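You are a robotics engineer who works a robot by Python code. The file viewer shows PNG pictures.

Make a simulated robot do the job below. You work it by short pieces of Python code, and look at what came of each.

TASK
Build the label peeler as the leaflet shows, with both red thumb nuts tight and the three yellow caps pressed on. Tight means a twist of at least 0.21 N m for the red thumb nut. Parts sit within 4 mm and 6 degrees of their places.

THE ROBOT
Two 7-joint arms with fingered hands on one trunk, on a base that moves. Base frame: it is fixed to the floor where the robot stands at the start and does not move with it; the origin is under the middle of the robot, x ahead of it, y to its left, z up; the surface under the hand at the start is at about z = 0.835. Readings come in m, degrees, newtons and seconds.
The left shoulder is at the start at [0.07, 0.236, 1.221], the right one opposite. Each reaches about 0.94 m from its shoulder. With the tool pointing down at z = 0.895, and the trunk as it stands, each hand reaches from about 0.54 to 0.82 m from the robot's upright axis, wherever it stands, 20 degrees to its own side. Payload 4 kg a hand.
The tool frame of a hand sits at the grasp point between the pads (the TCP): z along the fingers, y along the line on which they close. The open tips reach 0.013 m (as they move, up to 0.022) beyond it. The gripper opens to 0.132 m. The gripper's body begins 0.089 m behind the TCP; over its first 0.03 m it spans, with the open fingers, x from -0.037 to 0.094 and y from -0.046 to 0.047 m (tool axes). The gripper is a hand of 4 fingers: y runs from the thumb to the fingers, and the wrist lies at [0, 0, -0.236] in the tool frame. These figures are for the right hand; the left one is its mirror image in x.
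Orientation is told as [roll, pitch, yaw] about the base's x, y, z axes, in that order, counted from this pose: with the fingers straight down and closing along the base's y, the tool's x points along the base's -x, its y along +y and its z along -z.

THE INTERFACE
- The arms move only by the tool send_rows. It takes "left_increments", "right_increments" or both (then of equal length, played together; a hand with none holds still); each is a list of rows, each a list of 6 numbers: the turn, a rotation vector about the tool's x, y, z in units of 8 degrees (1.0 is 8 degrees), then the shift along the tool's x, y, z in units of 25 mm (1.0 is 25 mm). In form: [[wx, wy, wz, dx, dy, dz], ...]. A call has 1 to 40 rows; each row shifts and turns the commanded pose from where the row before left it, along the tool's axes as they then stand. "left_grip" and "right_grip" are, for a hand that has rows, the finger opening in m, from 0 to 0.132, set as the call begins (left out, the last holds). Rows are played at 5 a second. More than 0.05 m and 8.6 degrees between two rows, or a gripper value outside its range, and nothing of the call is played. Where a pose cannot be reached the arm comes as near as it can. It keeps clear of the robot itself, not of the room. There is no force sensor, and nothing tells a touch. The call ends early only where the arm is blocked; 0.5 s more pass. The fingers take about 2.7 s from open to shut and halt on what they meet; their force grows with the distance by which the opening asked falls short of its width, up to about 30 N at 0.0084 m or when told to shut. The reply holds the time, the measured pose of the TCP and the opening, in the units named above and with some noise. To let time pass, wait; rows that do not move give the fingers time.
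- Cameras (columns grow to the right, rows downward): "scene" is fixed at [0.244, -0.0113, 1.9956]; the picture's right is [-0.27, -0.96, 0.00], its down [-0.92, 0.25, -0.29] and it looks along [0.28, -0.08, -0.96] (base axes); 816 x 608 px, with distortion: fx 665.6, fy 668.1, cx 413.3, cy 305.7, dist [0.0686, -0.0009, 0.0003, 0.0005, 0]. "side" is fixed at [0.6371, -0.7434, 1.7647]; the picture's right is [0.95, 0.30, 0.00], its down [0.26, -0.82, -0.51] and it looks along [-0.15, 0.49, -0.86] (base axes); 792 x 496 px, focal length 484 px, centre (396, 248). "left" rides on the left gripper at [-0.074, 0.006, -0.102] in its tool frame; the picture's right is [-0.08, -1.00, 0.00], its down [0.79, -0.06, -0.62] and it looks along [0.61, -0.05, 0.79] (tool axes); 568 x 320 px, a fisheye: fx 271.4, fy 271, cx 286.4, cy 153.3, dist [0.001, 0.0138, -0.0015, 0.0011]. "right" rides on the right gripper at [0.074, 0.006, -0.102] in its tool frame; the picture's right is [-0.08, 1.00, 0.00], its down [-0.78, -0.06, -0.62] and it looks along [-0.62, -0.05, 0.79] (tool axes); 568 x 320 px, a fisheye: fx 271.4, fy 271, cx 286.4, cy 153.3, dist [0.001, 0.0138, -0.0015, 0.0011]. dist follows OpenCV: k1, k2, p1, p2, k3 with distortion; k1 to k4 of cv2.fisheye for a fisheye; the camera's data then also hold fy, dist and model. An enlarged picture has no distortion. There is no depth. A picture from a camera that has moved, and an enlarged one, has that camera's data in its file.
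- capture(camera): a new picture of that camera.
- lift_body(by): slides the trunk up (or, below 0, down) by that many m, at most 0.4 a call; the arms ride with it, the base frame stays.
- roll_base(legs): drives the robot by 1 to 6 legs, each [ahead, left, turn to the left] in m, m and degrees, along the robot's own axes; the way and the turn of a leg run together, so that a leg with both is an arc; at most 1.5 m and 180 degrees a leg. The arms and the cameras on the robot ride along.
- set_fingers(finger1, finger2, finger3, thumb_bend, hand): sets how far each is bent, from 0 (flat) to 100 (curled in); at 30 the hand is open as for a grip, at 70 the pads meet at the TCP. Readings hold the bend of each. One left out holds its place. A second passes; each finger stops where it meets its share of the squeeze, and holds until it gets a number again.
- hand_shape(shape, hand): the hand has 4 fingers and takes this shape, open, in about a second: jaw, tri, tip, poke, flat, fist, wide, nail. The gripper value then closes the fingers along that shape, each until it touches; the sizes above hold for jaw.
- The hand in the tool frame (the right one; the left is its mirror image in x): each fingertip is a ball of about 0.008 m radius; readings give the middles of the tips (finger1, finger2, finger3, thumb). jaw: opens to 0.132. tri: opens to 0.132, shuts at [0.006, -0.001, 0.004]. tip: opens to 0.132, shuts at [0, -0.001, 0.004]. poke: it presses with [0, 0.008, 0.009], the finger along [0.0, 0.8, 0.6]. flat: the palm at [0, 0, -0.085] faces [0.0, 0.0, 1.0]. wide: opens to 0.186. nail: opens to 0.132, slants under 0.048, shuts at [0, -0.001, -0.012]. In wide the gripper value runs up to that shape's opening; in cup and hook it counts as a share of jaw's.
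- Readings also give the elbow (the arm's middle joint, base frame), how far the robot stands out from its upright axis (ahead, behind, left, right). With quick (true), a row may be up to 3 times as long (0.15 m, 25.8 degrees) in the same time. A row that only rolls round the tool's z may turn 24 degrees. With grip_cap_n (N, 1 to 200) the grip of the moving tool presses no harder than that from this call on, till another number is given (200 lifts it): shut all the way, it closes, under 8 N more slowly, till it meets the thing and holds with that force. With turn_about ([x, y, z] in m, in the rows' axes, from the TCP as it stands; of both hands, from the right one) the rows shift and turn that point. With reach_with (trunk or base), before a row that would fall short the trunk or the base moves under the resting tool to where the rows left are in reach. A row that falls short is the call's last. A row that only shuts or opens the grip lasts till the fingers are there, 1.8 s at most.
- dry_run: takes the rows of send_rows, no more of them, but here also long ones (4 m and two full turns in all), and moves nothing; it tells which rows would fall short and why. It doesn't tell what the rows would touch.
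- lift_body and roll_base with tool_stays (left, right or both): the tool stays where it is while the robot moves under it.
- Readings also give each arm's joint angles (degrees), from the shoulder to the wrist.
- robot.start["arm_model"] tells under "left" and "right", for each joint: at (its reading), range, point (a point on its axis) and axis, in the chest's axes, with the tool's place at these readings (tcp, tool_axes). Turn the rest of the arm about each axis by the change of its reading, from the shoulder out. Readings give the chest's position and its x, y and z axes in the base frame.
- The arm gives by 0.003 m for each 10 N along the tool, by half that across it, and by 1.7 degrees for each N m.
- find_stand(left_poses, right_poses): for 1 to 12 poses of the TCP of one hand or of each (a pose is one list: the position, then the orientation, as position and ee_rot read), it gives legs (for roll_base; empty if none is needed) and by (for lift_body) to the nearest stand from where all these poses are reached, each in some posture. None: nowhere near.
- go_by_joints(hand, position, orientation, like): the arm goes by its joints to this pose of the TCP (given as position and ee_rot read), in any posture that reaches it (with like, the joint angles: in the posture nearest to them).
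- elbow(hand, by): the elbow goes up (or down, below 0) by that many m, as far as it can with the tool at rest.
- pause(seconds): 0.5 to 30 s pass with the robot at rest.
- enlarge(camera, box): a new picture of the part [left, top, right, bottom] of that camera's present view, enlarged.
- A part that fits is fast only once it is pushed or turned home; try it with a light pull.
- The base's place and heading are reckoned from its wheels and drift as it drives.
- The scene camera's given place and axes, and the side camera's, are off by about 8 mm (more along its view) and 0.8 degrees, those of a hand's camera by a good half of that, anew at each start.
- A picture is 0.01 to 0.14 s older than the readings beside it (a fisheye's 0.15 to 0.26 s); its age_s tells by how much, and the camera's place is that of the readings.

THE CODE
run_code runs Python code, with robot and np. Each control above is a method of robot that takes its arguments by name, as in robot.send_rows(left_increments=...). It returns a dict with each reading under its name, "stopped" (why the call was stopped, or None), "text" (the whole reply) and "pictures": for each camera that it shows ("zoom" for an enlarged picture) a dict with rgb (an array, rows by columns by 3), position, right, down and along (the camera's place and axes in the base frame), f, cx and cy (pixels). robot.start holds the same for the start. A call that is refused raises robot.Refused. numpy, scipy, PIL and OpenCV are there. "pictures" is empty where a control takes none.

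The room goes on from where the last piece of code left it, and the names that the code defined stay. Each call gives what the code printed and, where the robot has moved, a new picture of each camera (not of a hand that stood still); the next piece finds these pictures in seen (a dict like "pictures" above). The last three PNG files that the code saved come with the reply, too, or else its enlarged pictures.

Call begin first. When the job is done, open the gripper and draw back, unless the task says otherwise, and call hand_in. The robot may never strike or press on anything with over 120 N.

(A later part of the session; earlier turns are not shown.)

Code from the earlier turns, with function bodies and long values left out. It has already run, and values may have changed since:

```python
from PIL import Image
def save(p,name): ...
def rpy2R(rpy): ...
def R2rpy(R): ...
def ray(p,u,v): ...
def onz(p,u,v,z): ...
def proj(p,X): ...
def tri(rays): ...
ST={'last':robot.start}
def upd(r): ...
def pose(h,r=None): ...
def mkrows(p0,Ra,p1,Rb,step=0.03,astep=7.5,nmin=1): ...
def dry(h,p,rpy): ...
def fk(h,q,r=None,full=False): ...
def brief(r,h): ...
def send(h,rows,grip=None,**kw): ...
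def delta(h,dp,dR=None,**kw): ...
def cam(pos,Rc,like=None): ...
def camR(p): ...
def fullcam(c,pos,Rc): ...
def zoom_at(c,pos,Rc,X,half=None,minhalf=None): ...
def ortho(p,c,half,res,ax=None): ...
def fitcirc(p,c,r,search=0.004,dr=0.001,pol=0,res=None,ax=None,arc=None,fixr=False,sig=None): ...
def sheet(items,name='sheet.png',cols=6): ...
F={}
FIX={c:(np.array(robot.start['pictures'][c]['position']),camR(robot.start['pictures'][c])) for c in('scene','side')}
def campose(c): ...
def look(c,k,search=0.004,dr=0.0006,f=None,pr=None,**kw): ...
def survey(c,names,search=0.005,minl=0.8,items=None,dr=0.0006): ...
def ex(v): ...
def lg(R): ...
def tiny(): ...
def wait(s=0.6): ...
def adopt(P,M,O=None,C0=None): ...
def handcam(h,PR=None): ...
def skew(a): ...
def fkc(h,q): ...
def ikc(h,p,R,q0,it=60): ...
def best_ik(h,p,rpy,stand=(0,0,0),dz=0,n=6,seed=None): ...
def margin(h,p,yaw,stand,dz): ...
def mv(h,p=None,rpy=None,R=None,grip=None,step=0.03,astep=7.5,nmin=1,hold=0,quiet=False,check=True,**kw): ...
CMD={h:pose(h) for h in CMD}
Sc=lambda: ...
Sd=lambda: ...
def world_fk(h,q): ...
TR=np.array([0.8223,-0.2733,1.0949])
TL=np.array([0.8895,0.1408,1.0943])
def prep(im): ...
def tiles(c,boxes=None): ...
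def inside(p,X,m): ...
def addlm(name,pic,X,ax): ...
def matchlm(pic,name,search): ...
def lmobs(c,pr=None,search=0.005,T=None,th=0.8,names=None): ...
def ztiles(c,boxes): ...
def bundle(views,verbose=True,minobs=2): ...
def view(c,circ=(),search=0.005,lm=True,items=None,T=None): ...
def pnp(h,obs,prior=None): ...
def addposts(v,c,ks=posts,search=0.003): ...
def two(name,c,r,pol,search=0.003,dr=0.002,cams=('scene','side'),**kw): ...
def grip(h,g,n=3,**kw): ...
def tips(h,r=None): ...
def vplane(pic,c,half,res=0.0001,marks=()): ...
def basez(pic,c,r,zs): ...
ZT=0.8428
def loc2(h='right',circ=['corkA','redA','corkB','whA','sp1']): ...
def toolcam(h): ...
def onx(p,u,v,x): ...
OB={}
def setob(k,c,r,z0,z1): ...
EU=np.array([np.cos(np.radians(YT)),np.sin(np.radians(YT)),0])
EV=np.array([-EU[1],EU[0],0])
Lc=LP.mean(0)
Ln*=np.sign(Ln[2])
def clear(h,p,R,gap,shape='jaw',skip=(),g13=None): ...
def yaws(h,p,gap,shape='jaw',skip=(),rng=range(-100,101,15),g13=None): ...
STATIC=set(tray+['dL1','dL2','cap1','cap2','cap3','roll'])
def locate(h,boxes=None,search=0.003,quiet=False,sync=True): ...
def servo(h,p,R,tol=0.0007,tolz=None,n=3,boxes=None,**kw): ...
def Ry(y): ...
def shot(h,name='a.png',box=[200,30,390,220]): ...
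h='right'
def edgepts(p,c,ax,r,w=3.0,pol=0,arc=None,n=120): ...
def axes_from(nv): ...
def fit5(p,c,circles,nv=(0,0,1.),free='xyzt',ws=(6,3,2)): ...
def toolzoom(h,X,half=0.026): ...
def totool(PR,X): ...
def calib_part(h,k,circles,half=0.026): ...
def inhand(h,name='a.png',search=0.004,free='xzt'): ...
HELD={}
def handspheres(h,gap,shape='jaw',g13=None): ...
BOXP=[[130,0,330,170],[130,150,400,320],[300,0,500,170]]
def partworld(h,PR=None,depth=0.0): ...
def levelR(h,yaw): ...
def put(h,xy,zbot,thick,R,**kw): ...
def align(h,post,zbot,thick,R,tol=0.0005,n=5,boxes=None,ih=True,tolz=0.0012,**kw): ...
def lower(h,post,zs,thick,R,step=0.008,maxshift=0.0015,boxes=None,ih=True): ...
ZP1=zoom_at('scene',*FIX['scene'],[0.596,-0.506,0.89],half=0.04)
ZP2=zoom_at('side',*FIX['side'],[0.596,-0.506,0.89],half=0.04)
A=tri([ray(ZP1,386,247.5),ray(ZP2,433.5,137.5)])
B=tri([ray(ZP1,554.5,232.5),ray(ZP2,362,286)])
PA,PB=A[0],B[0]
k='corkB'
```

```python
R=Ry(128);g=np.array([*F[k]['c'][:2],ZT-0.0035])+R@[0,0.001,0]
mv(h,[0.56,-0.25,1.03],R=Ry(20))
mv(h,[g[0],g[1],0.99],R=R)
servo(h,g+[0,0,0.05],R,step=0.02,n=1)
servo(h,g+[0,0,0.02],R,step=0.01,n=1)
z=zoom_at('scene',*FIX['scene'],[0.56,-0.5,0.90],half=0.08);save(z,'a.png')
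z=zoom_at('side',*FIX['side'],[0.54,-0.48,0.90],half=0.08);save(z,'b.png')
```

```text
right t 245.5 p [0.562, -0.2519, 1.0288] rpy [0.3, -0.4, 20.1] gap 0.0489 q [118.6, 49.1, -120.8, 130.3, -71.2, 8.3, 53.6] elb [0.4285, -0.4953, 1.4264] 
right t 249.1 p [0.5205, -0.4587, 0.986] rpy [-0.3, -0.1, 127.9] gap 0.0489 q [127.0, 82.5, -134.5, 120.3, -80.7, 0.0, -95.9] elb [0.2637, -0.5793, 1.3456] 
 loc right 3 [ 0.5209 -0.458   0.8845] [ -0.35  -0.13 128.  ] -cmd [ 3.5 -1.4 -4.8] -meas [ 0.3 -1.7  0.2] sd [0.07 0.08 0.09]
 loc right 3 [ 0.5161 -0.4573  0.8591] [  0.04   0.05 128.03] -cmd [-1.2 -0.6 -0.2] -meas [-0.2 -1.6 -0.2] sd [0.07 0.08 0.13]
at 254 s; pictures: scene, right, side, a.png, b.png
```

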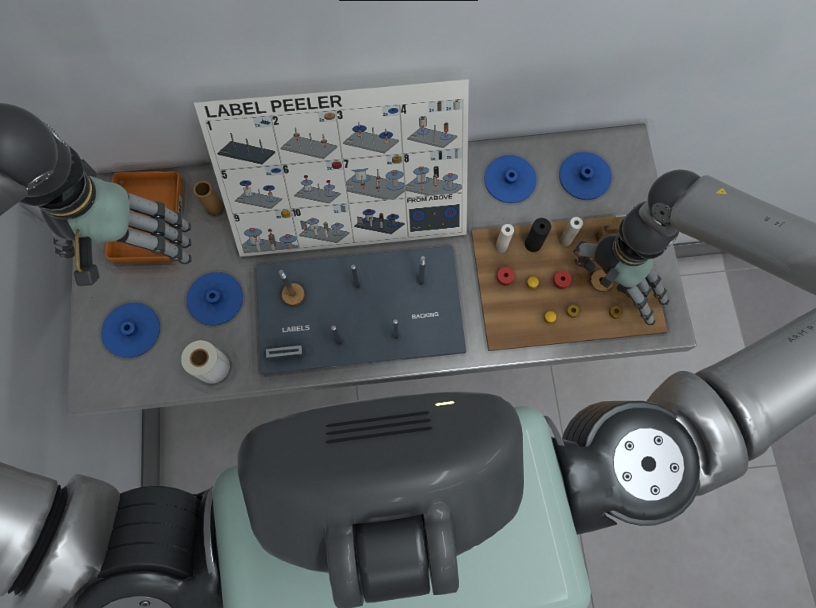

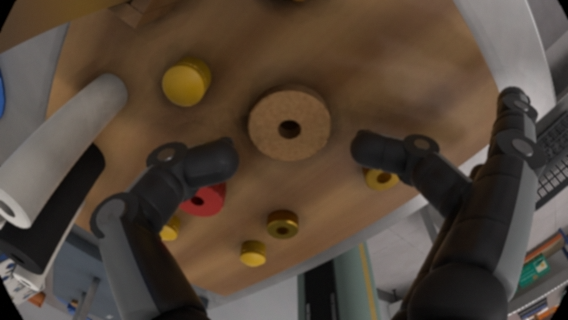

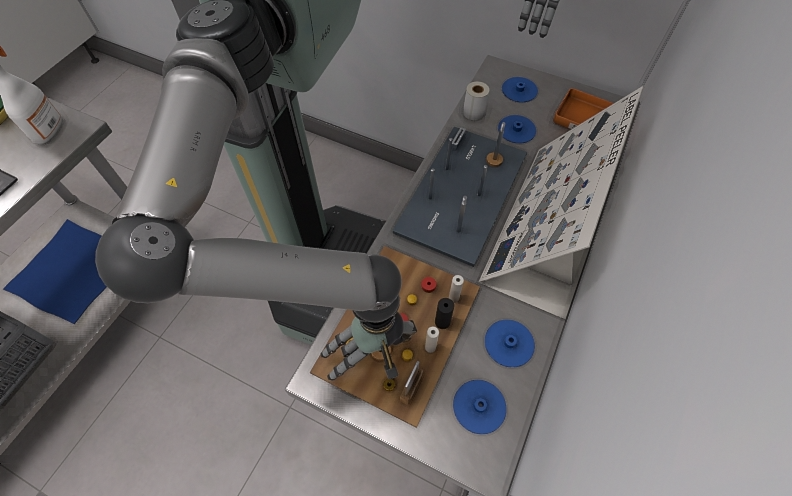

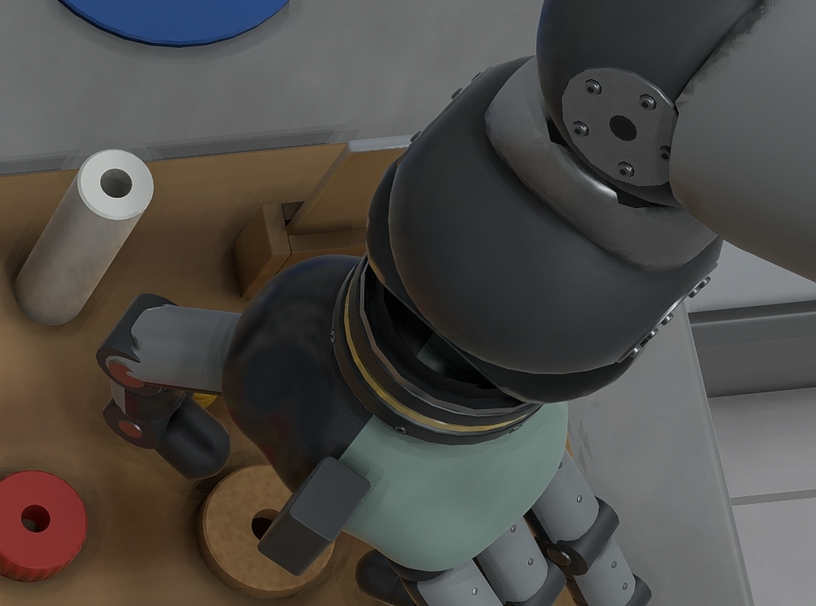

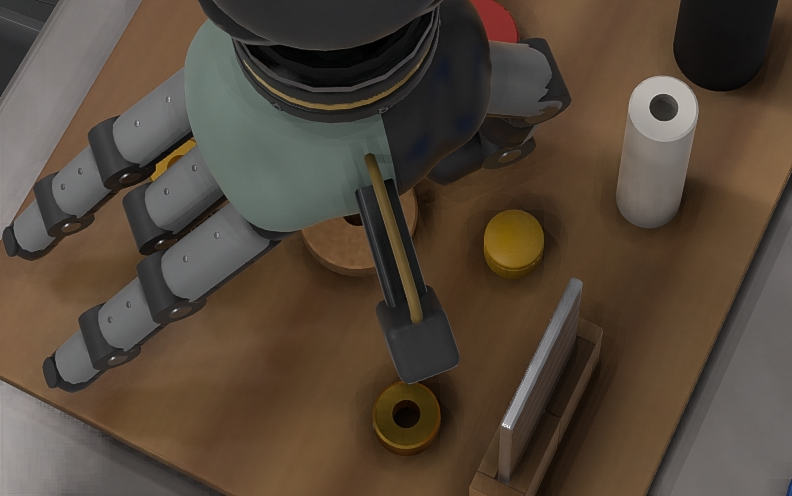

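```python
def go(h,p,R,**kw):
    """long move in free air; afterwards take over the reading"""
    mv(h,p,R=R,quiet=True,**kw);wait(0.5);CMD[h]=pose(h);brief(ST['last'],h)
def settle_on(h,k,g,R,circles,xtol=0.0007,up=0.004,half=0.026):
    servo(h,g+[0,0,up],R,step=0.008,n=3,tol=0.0007,tolz=0.0015)
    for i in range(3):
        mv(h,g,R=R,quiet=True);wait();PR=locate(h,sync=False);c=totool(PR,F[k]['c'])
        if abs(c[0])<xtol or i==2: break
        g=g+R@[c[0],0,0];mv(h,g+[0,0,0.002],R=R,quiet=True)
    calib_part(h,k,circles,half);tips(h)
def close_lift(h,k,cap,lift=0.016,g=0.0):
    STATIC.discard(k);grip(h,g,1,grip_cap_n=cap);wait(1.0);tips(h);inhand(h,'b.png')
    mv(h,CMD[h][0]+[0,0,lift],step=0.008,quiet=True);wait(1);tips(h);return inhand(h)
CORK=[(0.0055,0,1),(0.020,0.001,0,(120,240))]
settle_on(h,k,g,R,CORK)
f=close_lift(h,k,5)
```

```text
loc right 2 [ 0.5184 -0.4561  0.8422] [  0.11   0.09 128.01] -cmd [ 1.   0.5 -1.1] -meas [ 1.2 -1.  -0.3] sd [0.12 0.12 0.19]
 loc right 2 [ 0.5167 -0.4562  0.8438] [  0.12   0.09 128.  ] -cmd [-0.7  0.4  0.5] -meas [ 0.8 -0.9 -0.1] sd [0.12 0.12 0.19]
 loc right 1 [ 0.517  -0.4547  0.8422] [ -0.3  -0.3 127.9] -cmd [-0.4  1.9 -1.1] -meas [-0.7 -0.6 -0.1] sd [0.27 0.37 0.6 ]
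 loc right 2 [ 0.5182 -0.4576  0.8409] [  0.09  -0.1  127.97] -cmd [ 0.8 -1.   1.6] -meas [ 0.3 -0.6  0.7] sd [0.12 0.13 0.19]
 loc right 2 [ 0.5176 -0.4571  0.8414] [  0.09  -0.1  127.97] -cmd [ 1.  -1.5  2.1] -meas [ 1.2 -1.9 -0.1] sd [0.12 0.13 0.19]
before [ -0.54  -1.05 -10.23] [ 5.5697 20.1563] 0.9333333333333333
nail gap 0.0483 bend [1.0, 59.0, 2.0, 42.0] [[23.0, 101.4, -12.7], [-0.4, 31.7, -10.9], [-23.4, 101.7, -11.9], [0.0, -32.6, -13.1]]
nail gap 0.0325 bend [9.0, 66.0, 11.0, 46.0] [[23.1, 93.8, -4.6], [0.1, 23.0, -10.8], [-22.6, 92.7, -5.4], [0.2, -27.6, -12.5]]
 inhand corkB [-0.93 -2.31 -9.43] tilt [-0.19  3.23] inl 0.97 moved [-0.39 -1.27  0.8 ]
nail gap 0.0314 bend [12.0, 66.0, 15.0, 47.0] [[24.0, 90.5, -1.6], [0.1, 22.9, -9.6], [-22.6, 89.5, -0.8], [-0.4, -27.0, -12.3]]
 inhand corkB [-1.31 -2.16 -8.13] tilt [-3.41  6.56] inl 0.91 moved [-0.38  0.15  1.3 ]
at 265 s; pictures: scene, right, side, b.png, a.png
```

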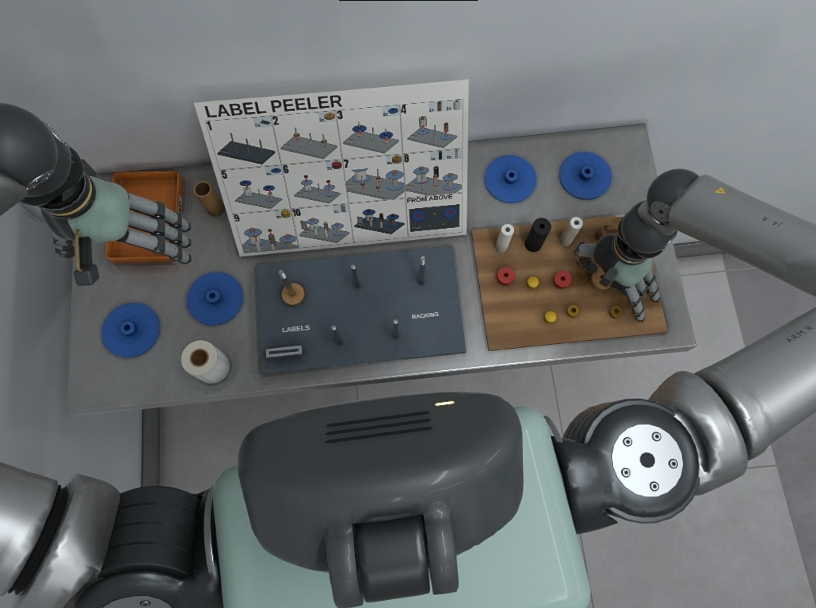

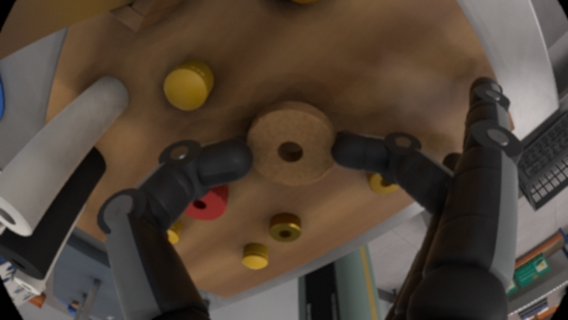

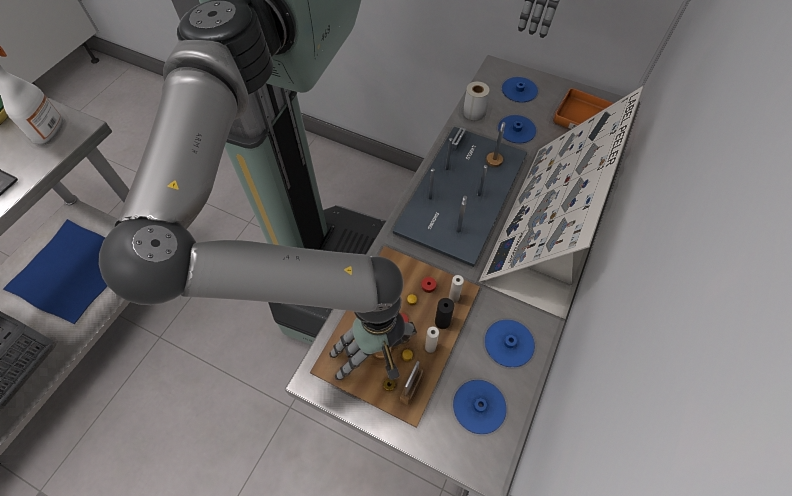

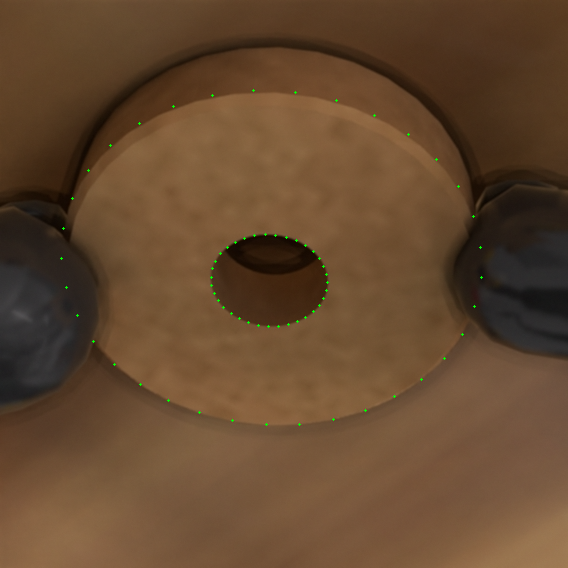

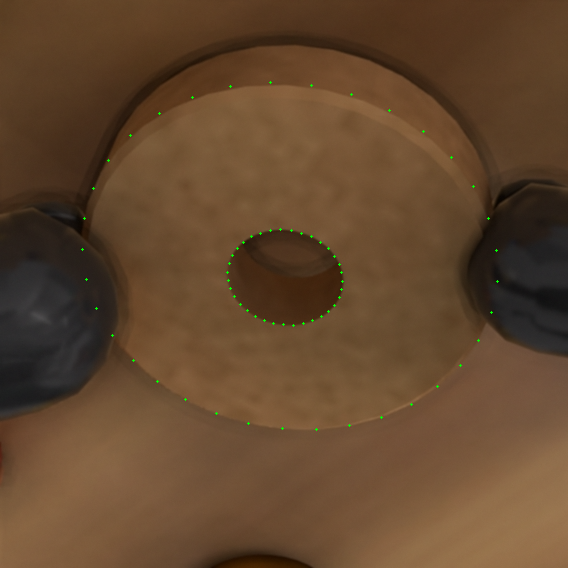

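```python
mv(h,CMD[h][0]-[0,0,0.013],step=0.005,quiet=True);grip(h,0.047,4);wait()
mv(h,CMD[h][0]+[0,0,0.04],step=0.008,quiet=True);wait();CMD[h]=pose(h)
def refind(h,ks,PR=None,search=0.005,update=True):
    pr=handcam(h,PR or ST[h]) if h in CMD else FIX[h]
    for k in ks:
        f=look(h,k,search,0.0003,pr=pr)
        if f is None: print(k,'not in view');continue
        print(k,'shift',((f['c']-F[k]['c'])*1000).round(2),'r',round(f['r']*1000,2),'inl',round(f['inl'],2))
        if update and f['inl']>0.8: F[k]['c']=f['c']
refind('side',['cap3','sp2','sp3','redB','whB','corkB','sp1'],update=False)
refind('scene',['cap3','sp2','sp3','redB','whB','corkB','sp1'],update=False)
tiny()
```

```text
cap3 shift [0.04 0.09 0.  ] r 9.92 inl 0.93
sp2 shift [ 4.65 -4.9   0.  ] r 4.23 inl 0.22
sp3 shift [-0.03  0.04  0.  ] r 4.48 inl 1.0
redB shift [4.58 0.1  0.  ] r 3.61 inl 0.47
whB shift [ 0.02 -0.02  0.  ] r 4.49 inl 1.0
corkB shift [0.41 1.38 0.  ] r 5.46 inl 0.68
sp1 shift [ 0.33 -1.7   0.  ] r 4.22 inl 0.46
cap3 shift [-4.36 -0.05  0.  ] r 8.83 inl 0.28
sp2 shift [-0.    0.02  0.  ] r 4.53 inl 1.0
sp3 shift [-4.21  4.03  0.  ] r 4.44 inl 0.5
redB shift [-0.03  0.    0.  ] r 4.31 inl 1.0
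whB shift [-0.06 -0.03  0.  ] r 4.52 inl 1.0
corkB shift [0.43 1.35 0.  ] r 5.48 inl 1.0
sp1 shift [-0.01 -0.02  0.  ] r 4.52 inl 1.0
at 271 s; pictures: scene, right, side, t.png
```

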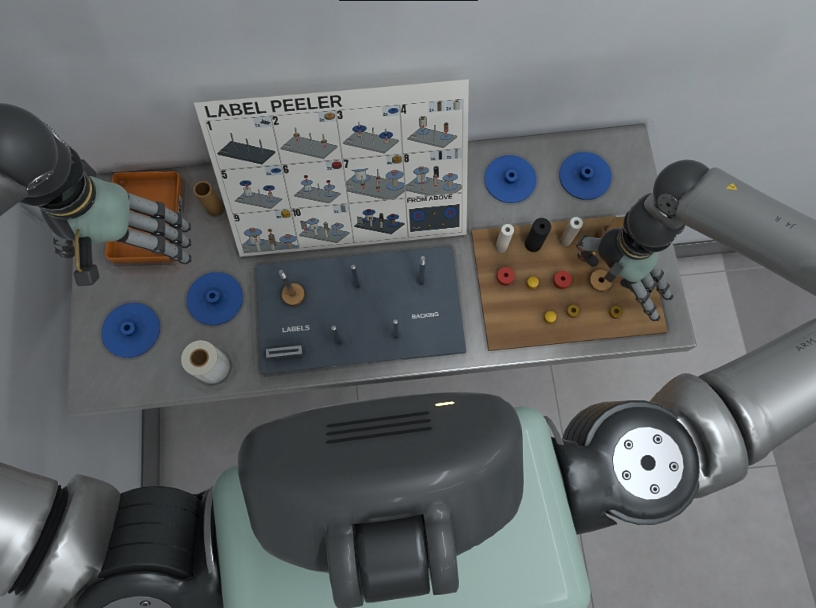

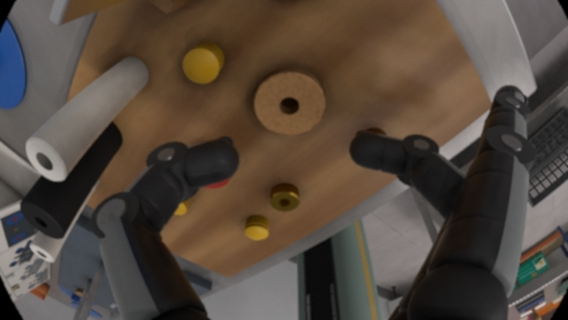

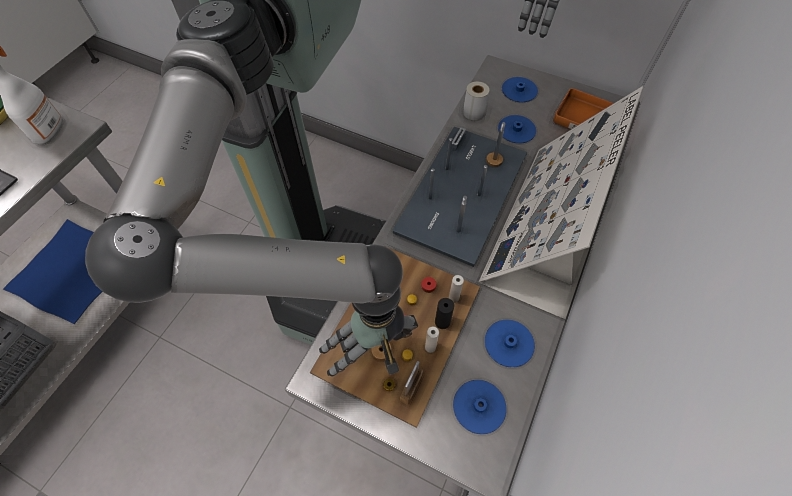

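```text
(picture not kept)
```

```python
refind('scene',['corkB']);STATIC.add(k)
R=Ry(128)@ex([np.radians(-2),0,0]);g=np.array([*F[k]['c'][:2],ZT-0.0045])+Ry(128)@[0,0.0012,0]
servo(h,g+[0,0,0.02],R,step=0.01,n=1)
settle_on(h,k,g,R,CORK,up=0.006)
f=close_lift(h,k,5)
```

```text
corkB shift [0.43 1.35 0.  ] r 5.48 inl 1.0
 loc right 3 [ 0.5191 -0.459   0.8582] [  1.79   0.12 128.06] -cmd [ 1.4 -3.6 -0.1] -meas [ 0.4 -1.2 -0.9] sd [0.07 0.08 0.14]
 loc right 3 [ 0.5176 -0.4549  0.8452] [  1.8    0.09 128.05] -cmd [-0.1  0.5  0.9] -meas [ 0.2 -2.6 -0.2] sd [0.07 0.08 0.12]
 loc right 1 [ 0.5183 -0.454   0.8392] [  2.2  -0.  128.2] -cmd [0.7 1.4 0.9] -meas [ 1.  -0.3 -0.6] sd [0.35 0.42 0.69]
before [  0.69   0.69 -12.5 ] [ 5.5076 19.9287] 0.9
nail gap 0.0448 bend [2.0, 59.0, 0.0, 42.0] [[23.1, 101.1, -11.0], [0.3, 30.8, -11.1], [-23.2, 103.3, -11.7], [-0.7, -31.7, -13.1]]
nail gap 0.0329 bend [10.0, 65.0, 11.0, 46.0] [[23.0, 93.4, -4.0], [-0.6, 24.2, -11.1], [-23.2, 92.5, -3.8], [0.0, -27.4, -13.3]]
 inhand corkB [  0.41  -1.14 -12.14] tilt [-0.27 -1.6 ] inl 0.97 moved [-0.28 -1.83  0.37]
nail gap 0.0327 bend [15.0, 65.0, 18.0, 47.0] [[23.7, 88.4, -0.7], [-0.6, 24.2, -11.1], [-23.6, 86.0, 0.4], [-0.1, -27.3, -11.6]]
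 inhand corkB [  0.46  -1.18 -11.68] tilt [-0.55  0.85] inl 0.82 moved [ 0.05 -0.05  0.45]
at 279 s; pictures: scene, right, side, b.png, a.png
```

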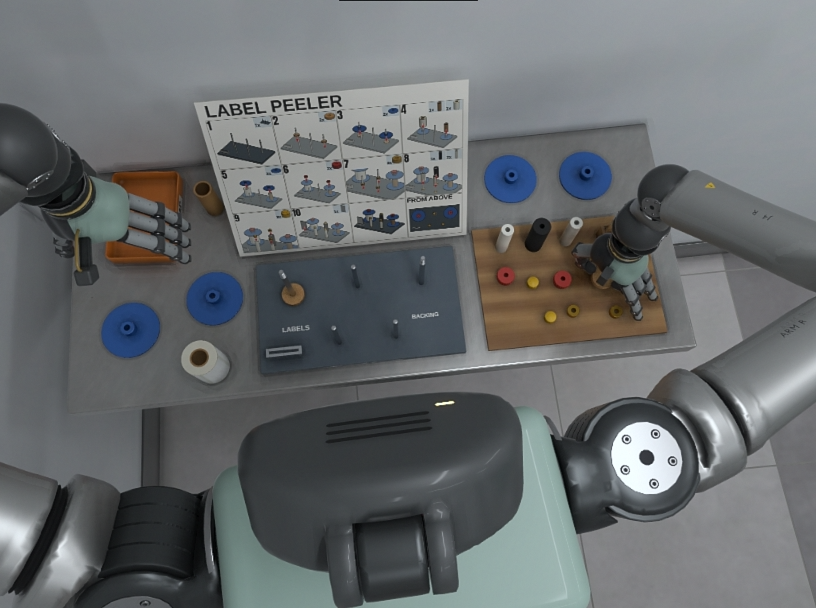

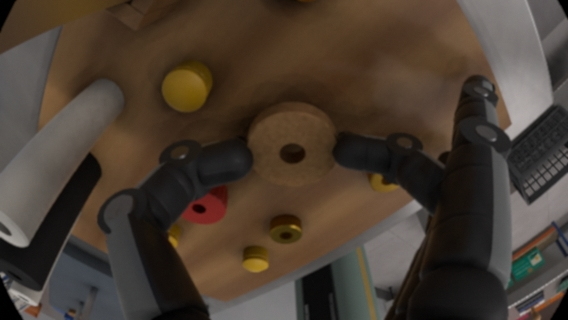

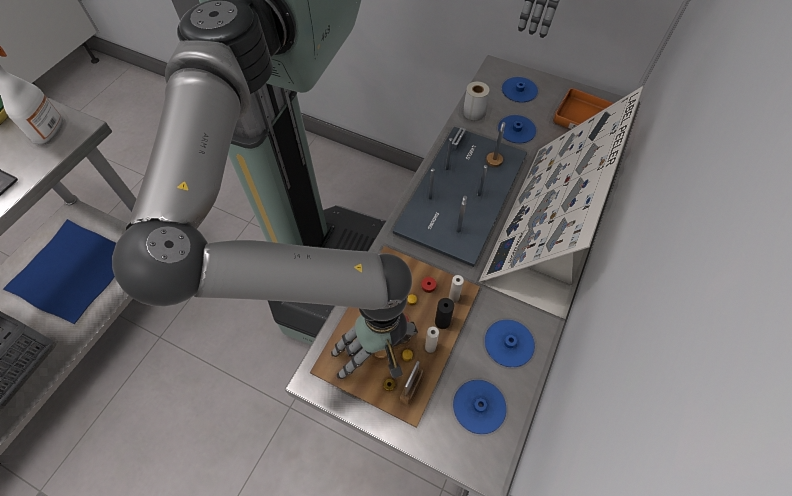

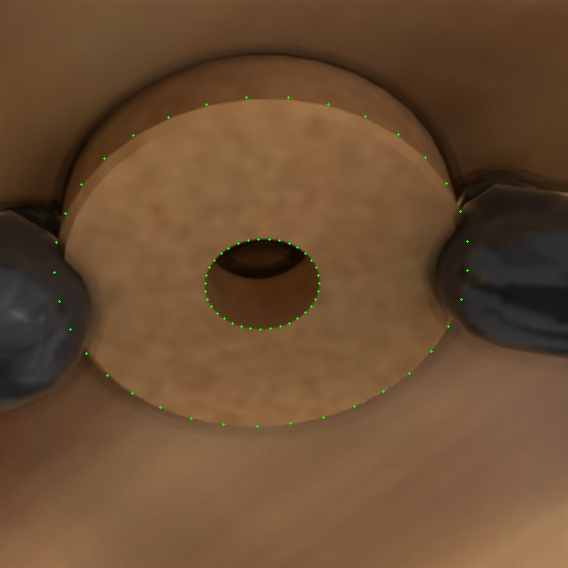

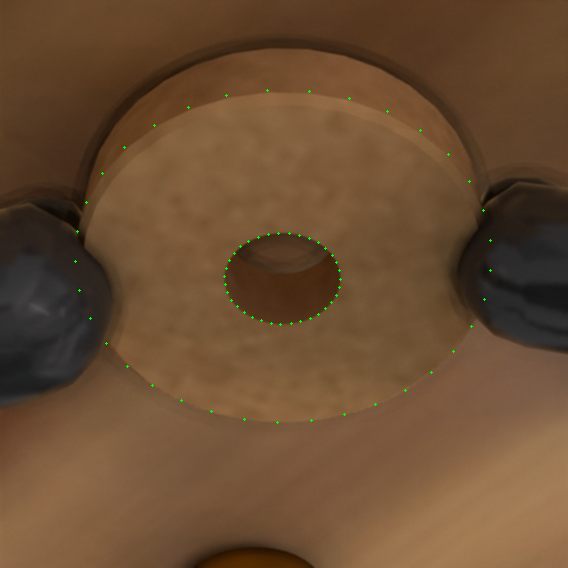

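```python
del OB['corkB']
mv(h,CMD[h][0]+[0,0,0.15],step=0.02,quiet=True)
R=Ry(20)
go(h,put(h,F['PR']['c'],1.015,0.009,R),R,step=0.025,astep=5)
align(h,'PR',0.995,0.009,R,n=1)
if align(h,'PR',0.9825,0.009,R,step=0.01):
    ok=lower(h,'PR',[0.967,0.950],0.009,R)
```

```text
right t 287.1 p [0.6005, -0.1376, 1.0091] rpy [0.0, 0.3, 20.0] gap 0.0325 q [110.7, 27.8, -114.1, 119.2, -69.1, 9.3, 65.2] elb [0.516, -0.392, 1.4192] 
 loc right 18 [ 0.5986 -0.1388  0.9932] [-0.02  0.29 20.04] -cmd [-1.  -0.4  0.8] -meas [-0.9 -1.4 -0. ] sd [0.14 0.1  0.14]
 inhand corkB [  0.38  -0.75 -11.58] tilt [-0.74 -1.3 ] inl 0.83 moved [-0.08  0.43  0.11]
  err [-0.91 -0.27  0.74]
 loc right 17 [ 0.5998 -0.1384  0.9804] [ 0.1  -0.36 20.03] -cmd [0.3 0.2 0.5] -meas [-1.1 -0.5  0.7] sd [0.13 0.1  0.15]
 inhand corkB [  0.46  -0.72 -11.72] tilt [-0.8  -1.37] inl 0.85 moved [ 0.08  0.03 -0.15]
  err [0.2  0.19 0.65]
 loc right 16 [ 0.6    -0.1379  0.9653] [-0.36 -0.02 20.01] -cmd [0.3 0.6 1. ] -meas [-0.5  0.6  1.3] sd [0.1  0.07 0.12]
 inhand corkB [  0.33  -0.85 -11.49] tilt [-0.89 -1.1 ] inl 0.92 moved [-0.13 -0.13  0.24]
  at 0.967 err [0.5  0.62 0.81] gap 0.0321
 loc right 12 [ 0.5994 -0.1374  0.9463] [ 0.35  0.17 20.  ] -cmd [-0.   1.1 -1.2] -meas [-0.1 -0.3 -1.1] sd [0.1  0.07 0.12]
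 inhand corkB [  0.84  -1.35 -11.73] tilt [-0.28 -0.31] inl 0.62 moved [ 0.51 -0.51 -0.25]
  at 0.95 err [-0.44  0.56 -0.99] gap 0.0324
at 294 s; pictures: scene, right, side, a.png
```

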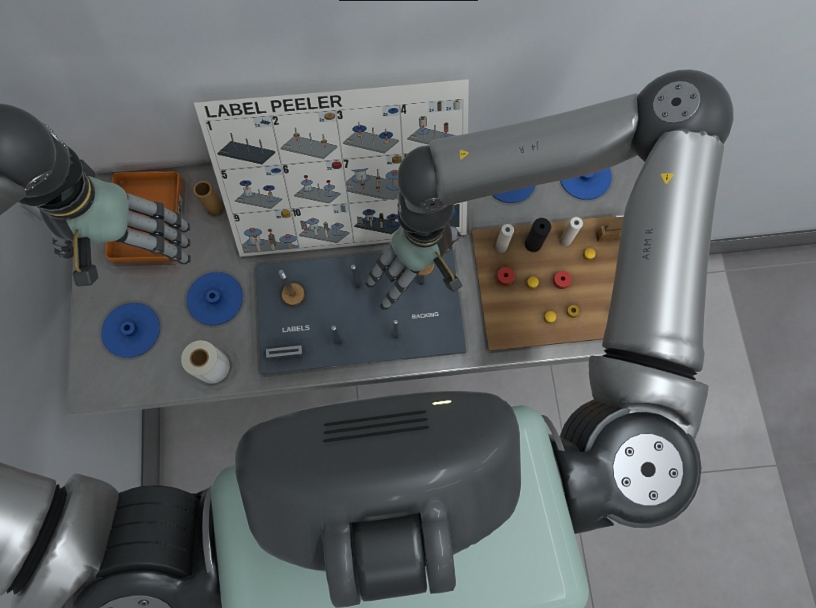

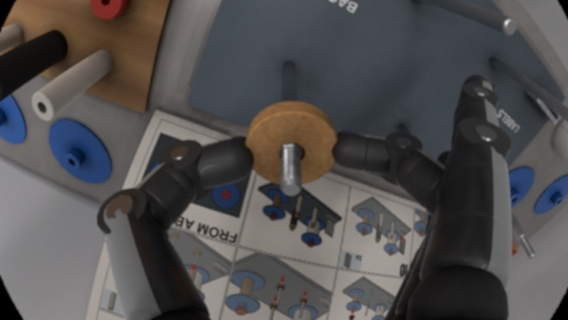

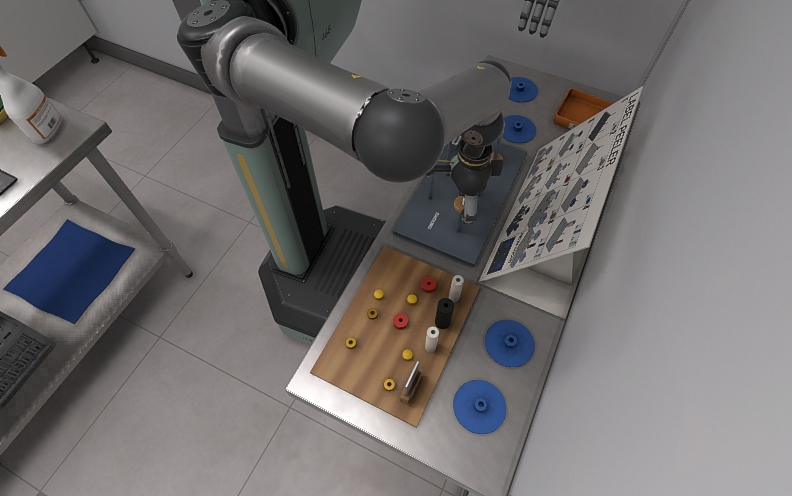

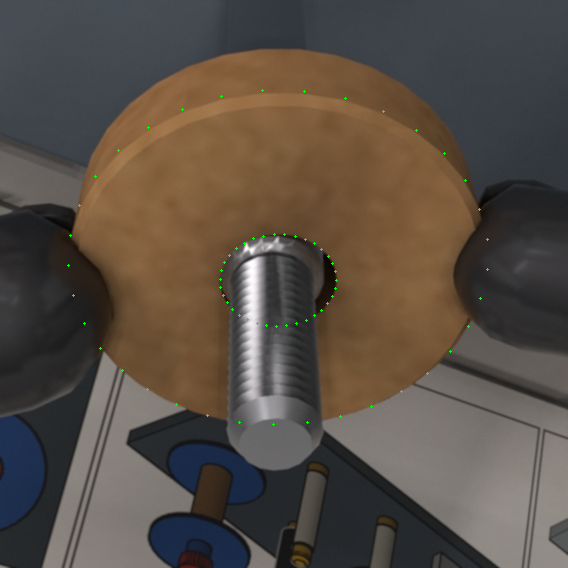

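```python
ok=lower(h,'PR',[0.928,0.905],0.009,R,ih=False)
grip(h,0.047,5);wait()
mv(h,[*CMD[h][0][:2],1.02],step=0.015);wait()
PR=locate(h,BOXP)
def seated(h,post,z,r,dz=-0.001,half=0.03,name='a.png',arc=None,pol=0):
    pr=handcam(h,ST[h]) if h in CMD else FIX[h]
    zz=zoom_at(h,*pr,[*F[post]['c'][:2],z],half=half)
    f0=fitcirc(zz,[*F[post]['c'][:2],z+dz],r,0.004,r*0.03,pol)
    f=fit5(zz,f0['c']-[0,0,dz],[(r,dz,pol,arc)],(0,0,1.),free='xzt');Image.fromarray(f['vis']).save(name)
    print('seated',post,((f['c']-[*F[post]['c'][:2],z])*1000).round(2),'tilt',np.degrees(f['n'][:2]).round(2),'inl %.2f'%f['inl']);return f
seated(h,'PR',0.8607,0.020);setob('corkB',F['PR']['c'],0.02,0.85,0.861)
print('back wall floor line',[onz(Sc(),u,v,0) for u,v in[(690,254),(810,247)]],'table back',[onz(Sc(),u,v,0.835) for u,v in[(647,124),(480,139),(76,175)]])
for k in('dR1','dR2'): print(k);yaws(h,[*F[k]['c'][:2],0.852],0.04,'jaw',[k],rng=range(-100,101,20),g13=0)
for k in('dL1','dL2'): print(k);yaws('left',[*F[k]['c'][:2],0.852],0.04,'jaw',[k],rng=range(60,261,20),g13=0)
```

```text
loc right 8 [ 0.6011 -0.1377  0.9265] [-0.25 -0.02 20.04] -cmd [1.2 0.2 1.3] -meas [-0.2  0.1  0.4] sd [0.13 0.1  0.17]
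  at 0.928 err [1.23 0.25 1.28] gap 0.0309
 loc right 6 [ 0.6001 -0.1384  0.9032] [ 0.26 -0.22 19.94] -cmd [ 0.3 -0.4  1. ] -meas [ 0.5 -0.6  0.8] sd [0.1  0.09 0.18]
  at 0.905 err [ 0.25 -0.46  0.95] gap 0.0314
right t 302.0 p [0.5996, -0.1368, 1.0187] rpy [0.1, -0.1, 19.9] gap 0.0487 q [112.0, 28.6, -113.8, 119.9, -69.2, 10.1, 65.3] elb [0.5146, -0.3965, 1.424] 
 loc right 27 [ 0.5999 -0.1386  1.0185] [ 0.13 -0.15 19.91] -cmd [-0.3 -0.2 -1.5] -meas [ 0.3 -1.8 -0. ] sd [0.11 0.09 0.1 ]
seated PR [ 0.37 -0.27 -0.72] tilt [0.19 0.15] inl 0.90
back wall floor line [array([ 0.731, -1.078,  0.   ]), array([ 0.6543, -1.4417,  0.    ])] table back [array([ 0.8003, -0.6534,  0.835 ]), array([ 0.8567, -0.3309,  0.835 ]), array([0.9786, 0.4285, 0.835 ])]
dR1
[(-100, -6.6, 'leaflet'), (-80, -3.6, 'leaflet'), (-60, 10.2, 'leaflet'), (-40, 32.9, 'leaflet'), (-20, 34.7, 'leaflet'), (0, 32.5, 'blk'), (20, 32.8, 'leaflet'), (40, 30.7, 'leaflet'), (60, 20.9, 'leaflet'), (80, 17.3, 'leaflet'), (100, 20.4, 'leaflet')]
dR2
[(-100, 63.1, 'hold0'), (-80, 65.5, 'hold2'), (-60, 55.7, 'whB'), (-40, 41.0, 'whB'), (-20, 35.5, 'peel0'), (0, 29.7, 'peel1'), (20, 36.9, 'peel6'), (40, 52.4, 'peel10'), (60, 58.5, 'hold0'), (80, 63.5, 'hold4'), (100, 59.4, 'hold0')]
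dL1
[(60, 32.7, 'roll'), (80, 37.2, 'roll'), (100, 32.0, 'roll'), (120, 34.9, 'roll'), (140, 33.7, 'roll'), (160, 26.0, 'roll'), (180, 28.4, 'roll'), (200, 39.6, 'leaflet'), (220, 45.4, 'leaflet'), (240, 39.1, 'PL'), (260, 36.6, 'PL')]
dL2
[(60, 85.9, 'roll'), (80, 81.4, 'roll'), (100, 71.4, 'roll'), (120, 69.6, 'roll'), (140, 74.6, 'roll'), (160, 69.8, 'roll'), (180, 71.1, 'roll'), (200, 60.3, 'roll'), (220, 48.3, 'roll'), (240, 50.0, 'roll'), (260, 64.8, 'roll')]
at 303 s; pictures: scene, right, side, a.png
```

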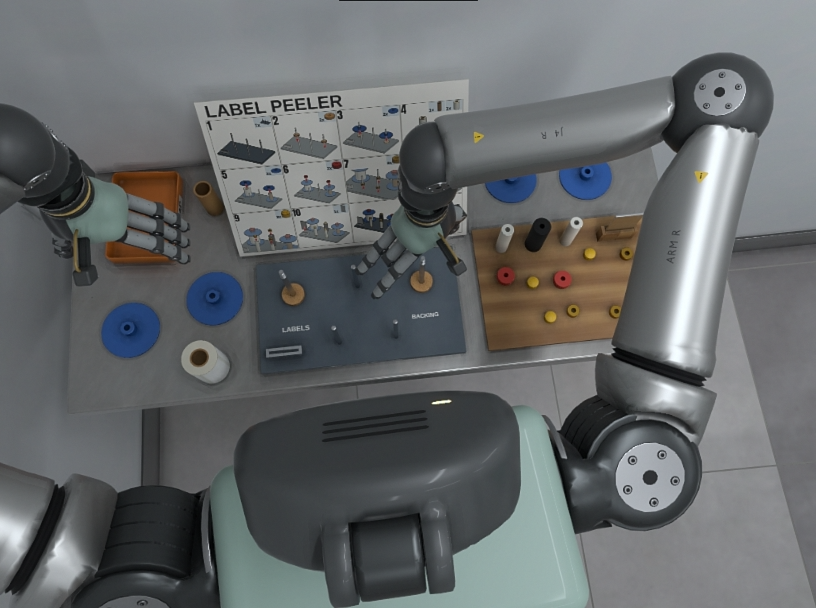

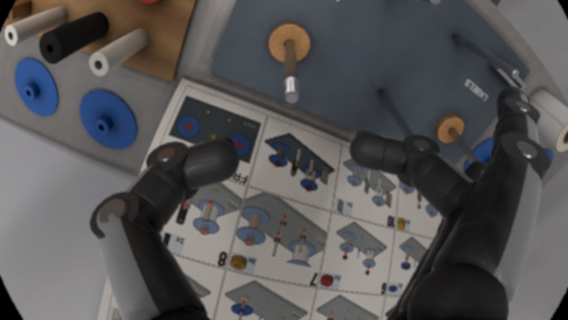

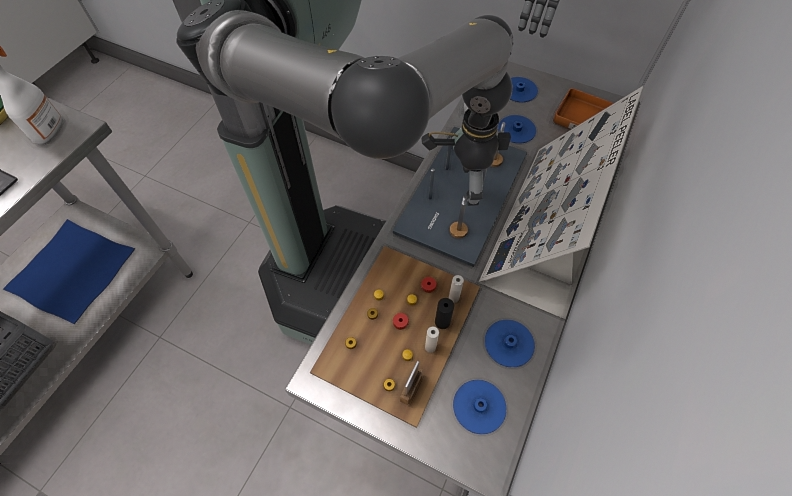

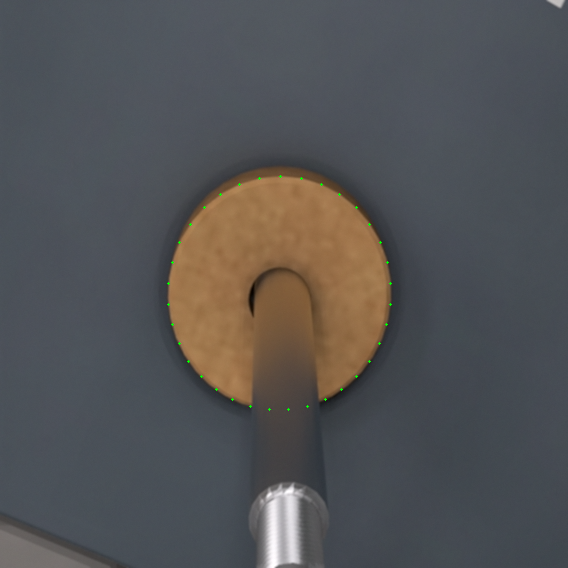

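```python
WB=(np.array([0.8003,-0.6534,0])+EU*0.012,EU); WL=(np.array([0.6825,0.6205,0])+EV*0.005,EV)
def pathclear(h,p1,R1,held=None,skip=()):
    p0,R0_=CMD[h];r=ST['last'];gap=r[h+'_finger_gap'];sh=r[h+'_shape'];w=lg(R0_.T@R1);best=(999,None)
    for s in np.linspace(0,1,25):
        p=p0+(np.array(p1)-p0)*s;R=R0_@ex(w*s)
        best=min(best,clear(h,p,R,gap,sh,skip))
        S_=handspheres(h,gap,sh);X=S_[:,:3]@R.T+p
        for nm,(o,n) in(('backwall',WB),('leftwall',WL)): best=min(best,(round(1000*float((-(X-o)@n-S_[:,3]).min()),1),nm))
        if held:
            rr,z0,z1=held;c=p+R@HELD[h]['c']   # radius, extent below and above the tracked centre
            for k,(cc,r_,a,b) in OB.items():
                if k in skip: continue
                d=np.hypot(max(0,np.linalg.norm(c[:2]-cc)-rr-r_),max(0,c[2]-z0-b));best=min(best,(round(d*1000,1),'held-'+k))
            if (TR-Lc)@EV-rr-0.01<(c-Lc)@EV<(TL-Lc)@EV+rr+0.01: best=min(best,(round(1000*float((c-[0,0,z0]-Lc)@Ln-rr*0.866),1),'held-leaflet'))
    return best
def go(h,p,R,held=None,skip=(),mind=8,**kw):
    c=pathclear(h,p,R,held,skip)
    if c[0]<mind: raise RuntimeError(f'path clearance {c}')
    mv(h,p,R=R,quiet=True,**kw);wait(0.5);CMD[h]=pose(h);r=ST['last']
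    print('go',h,r[h+'_position'],r[h+'_ee_rot'],'gap',r[h+'_finger_gap'],'q',np.round(r[h+'_joint angles']).astype(int).tolist(),'elb',r[h+'_elbow'],'clear',c)
def shape(h,s,g): upd(robot.hand_shape(shape=s,hand=h));grip(h,g,1);wait(1.0)
go(h,[0.64,-0.36,1.02],Ry(-10))
shape(h,'jaw',0.04)
k='dR1';R=Ry(-10);g=np.array([*F[k]['c'][:2],0.8520])+R@[0,0.001,0]
go(h,g+[0,0,0.13],R)
go(h,g+[0,0,0.035],R,skip=[k],step=0.02)
locate(h)
DISC=[(0.0055,0,1),(0.012,0.001,0,(120,240))]
settle_on(h,k,g,R,DISC,up=0.004,half=0.02)
f=inhand(h)
```

```text
go right [0.6405, -0.3573, 1.0179] [0.0, 0.4, -9.8] gap 0.0487 q [116, 55, -123, 108, -75, 11, 57] elb [0.4062, -0.5153, 1.4016] clear (np.float64(32.2), 'PR')
go right [0.7577, -0.3616, 0.9844] [0.0, -0.2, -10.4] gap 0.0403 q [107, 38, -124, 78, -69, 17, 46] elb [0.4884, -0.4468, 1.3831] clear (18.6, 'backwall')
go right [0.761, -0.3626, 0.8881] [0.0, 0.0, -9.8] gap 0.0403 q [95, 35, -123, 71, -62, 13, 44] elb [0.5068, -0.4364, 1.3247] clear (18.6, 'backwall')
 loc right 1 [ 0.7607 -0.3635  0.888 ] [-0.01  0.   -9.8 ] -cmd [-0.3 -0.9 -0.1] -meas [-0.3 -0.9 -0.1] sd [0.33 0.1  0.64]
 loc right 2 [ 0.7617 -0.3598  0.8545] [ -0.01   0.   -10.26] -cmd [ 1.7  0.9 -1.5] -meas [ 0.8 -0.9  0.2] sd [0.15 0.06 0.22]
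 loc right 2 [ 0.7607 -0.3604  0.8554] [-0.05  0.2  -9.76] -cmd [ 0.7  0.4 -0.6] -meas [-0.2  0.  -0.7] sd [0.17 0.06 0.25]
 loc right 2 [ 0.7598 -0.3607  0.8568] [  0.01  -0.4  -10.21] -cmd [-0.2  0.1  0.8] -meas [ 1.  -1.1 -0.8] sd [0.16 0.06 0.23]
 loc right 2 [ 0.7594 -0.36    0.8524] [-0.02  0.1  -9.74] -cmd [-0.6  0.7  0.4] -meas [-0.7 -0.  -1. ] sd [0.16 0.06 0.23]
 loc right 2 [ 0.7597 -0.3604  0.8525] [-0.04  0.2  -9.74] -cmd [-0.9  0.4  0.5] -meas [1.3 0.1 0.7] sd [0.16 0.06 0.23]
before [-0.33 -1.25 -0.22] [ 5.5652 11.8404] 0.9791666666666666
jaw gap 0.0407 bend [58.0, 58.0, 58.0, 58.0] [[22.9, 28.2, 5.4], [-0.4, 27.1, 4.5], [-23.6, 27.9, 5.1], [-0.3, -30.8, 3.7]]
 inhand dR1 [-0.19 -1.26 -0.39] tilt [0.1  0.07] inl 1.00 moved [ 0.14 -0.01 -0.17]
at 322 s; pictures: scene, right, side, a.png
```

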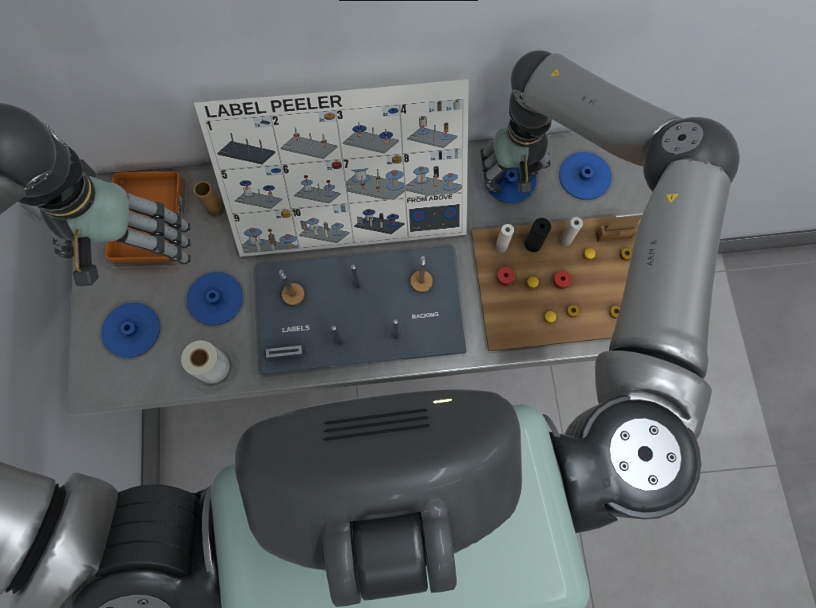

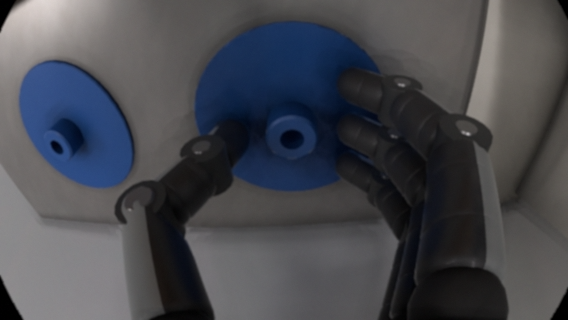

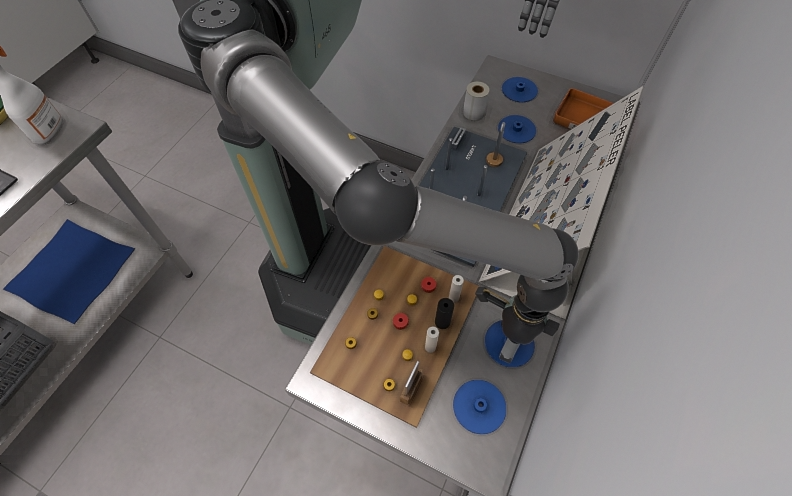

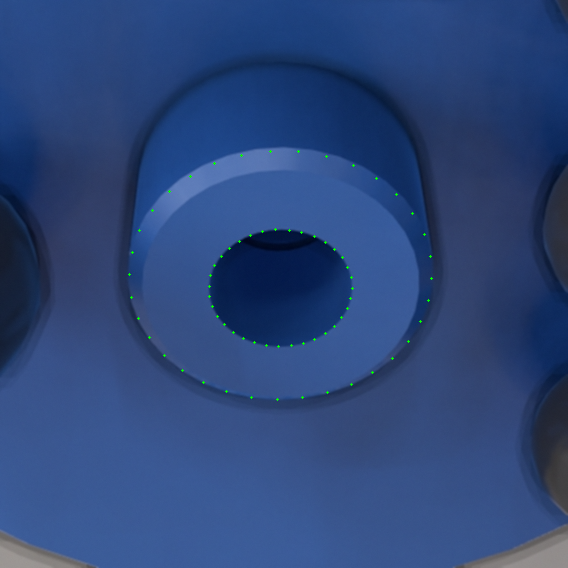

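```python
f=close_lift(h,k,10,g=0.012)
wait(2);f=inhand(h)
```

```text
jaw gap 0.019 bend [68.0, 63.0, 68.0, 64.0] [[23.6, 12.0, 3.2], [-1.1, 19.5, 5.1], [-22.8, 13.3, 2.9], [0.8, -16.8, 4.0]]
 inhand dR1 [-0.08  1.83 -0.85] tilt [ 0.31 -0.89] inl 0.90 moved [ 0.11  3.09 -0.46]
jaw gap 0.0167 bend [69.0, 63.0, 69.0, 65.0] [[23.1, 11.4, 2.8], [-0.4, 20.6, 5.6], [-23.8, 12.4, 2.7], [0.8, -16.8, 4.0]]
 inhand dR1 [-0.17  2.34 -0.43] tilt [ 0.16 -1.99] inl 0.88 moved [-0.09  0.51  0.42]
 inhand dR1 [-0.22  2.19 -0.38] tilt [ 0.12 -1.79] inl 0.85 moved [-0.04 -0.15  0.05]
at 328 s; pictures: scene, right, side, b.png, a.png
```

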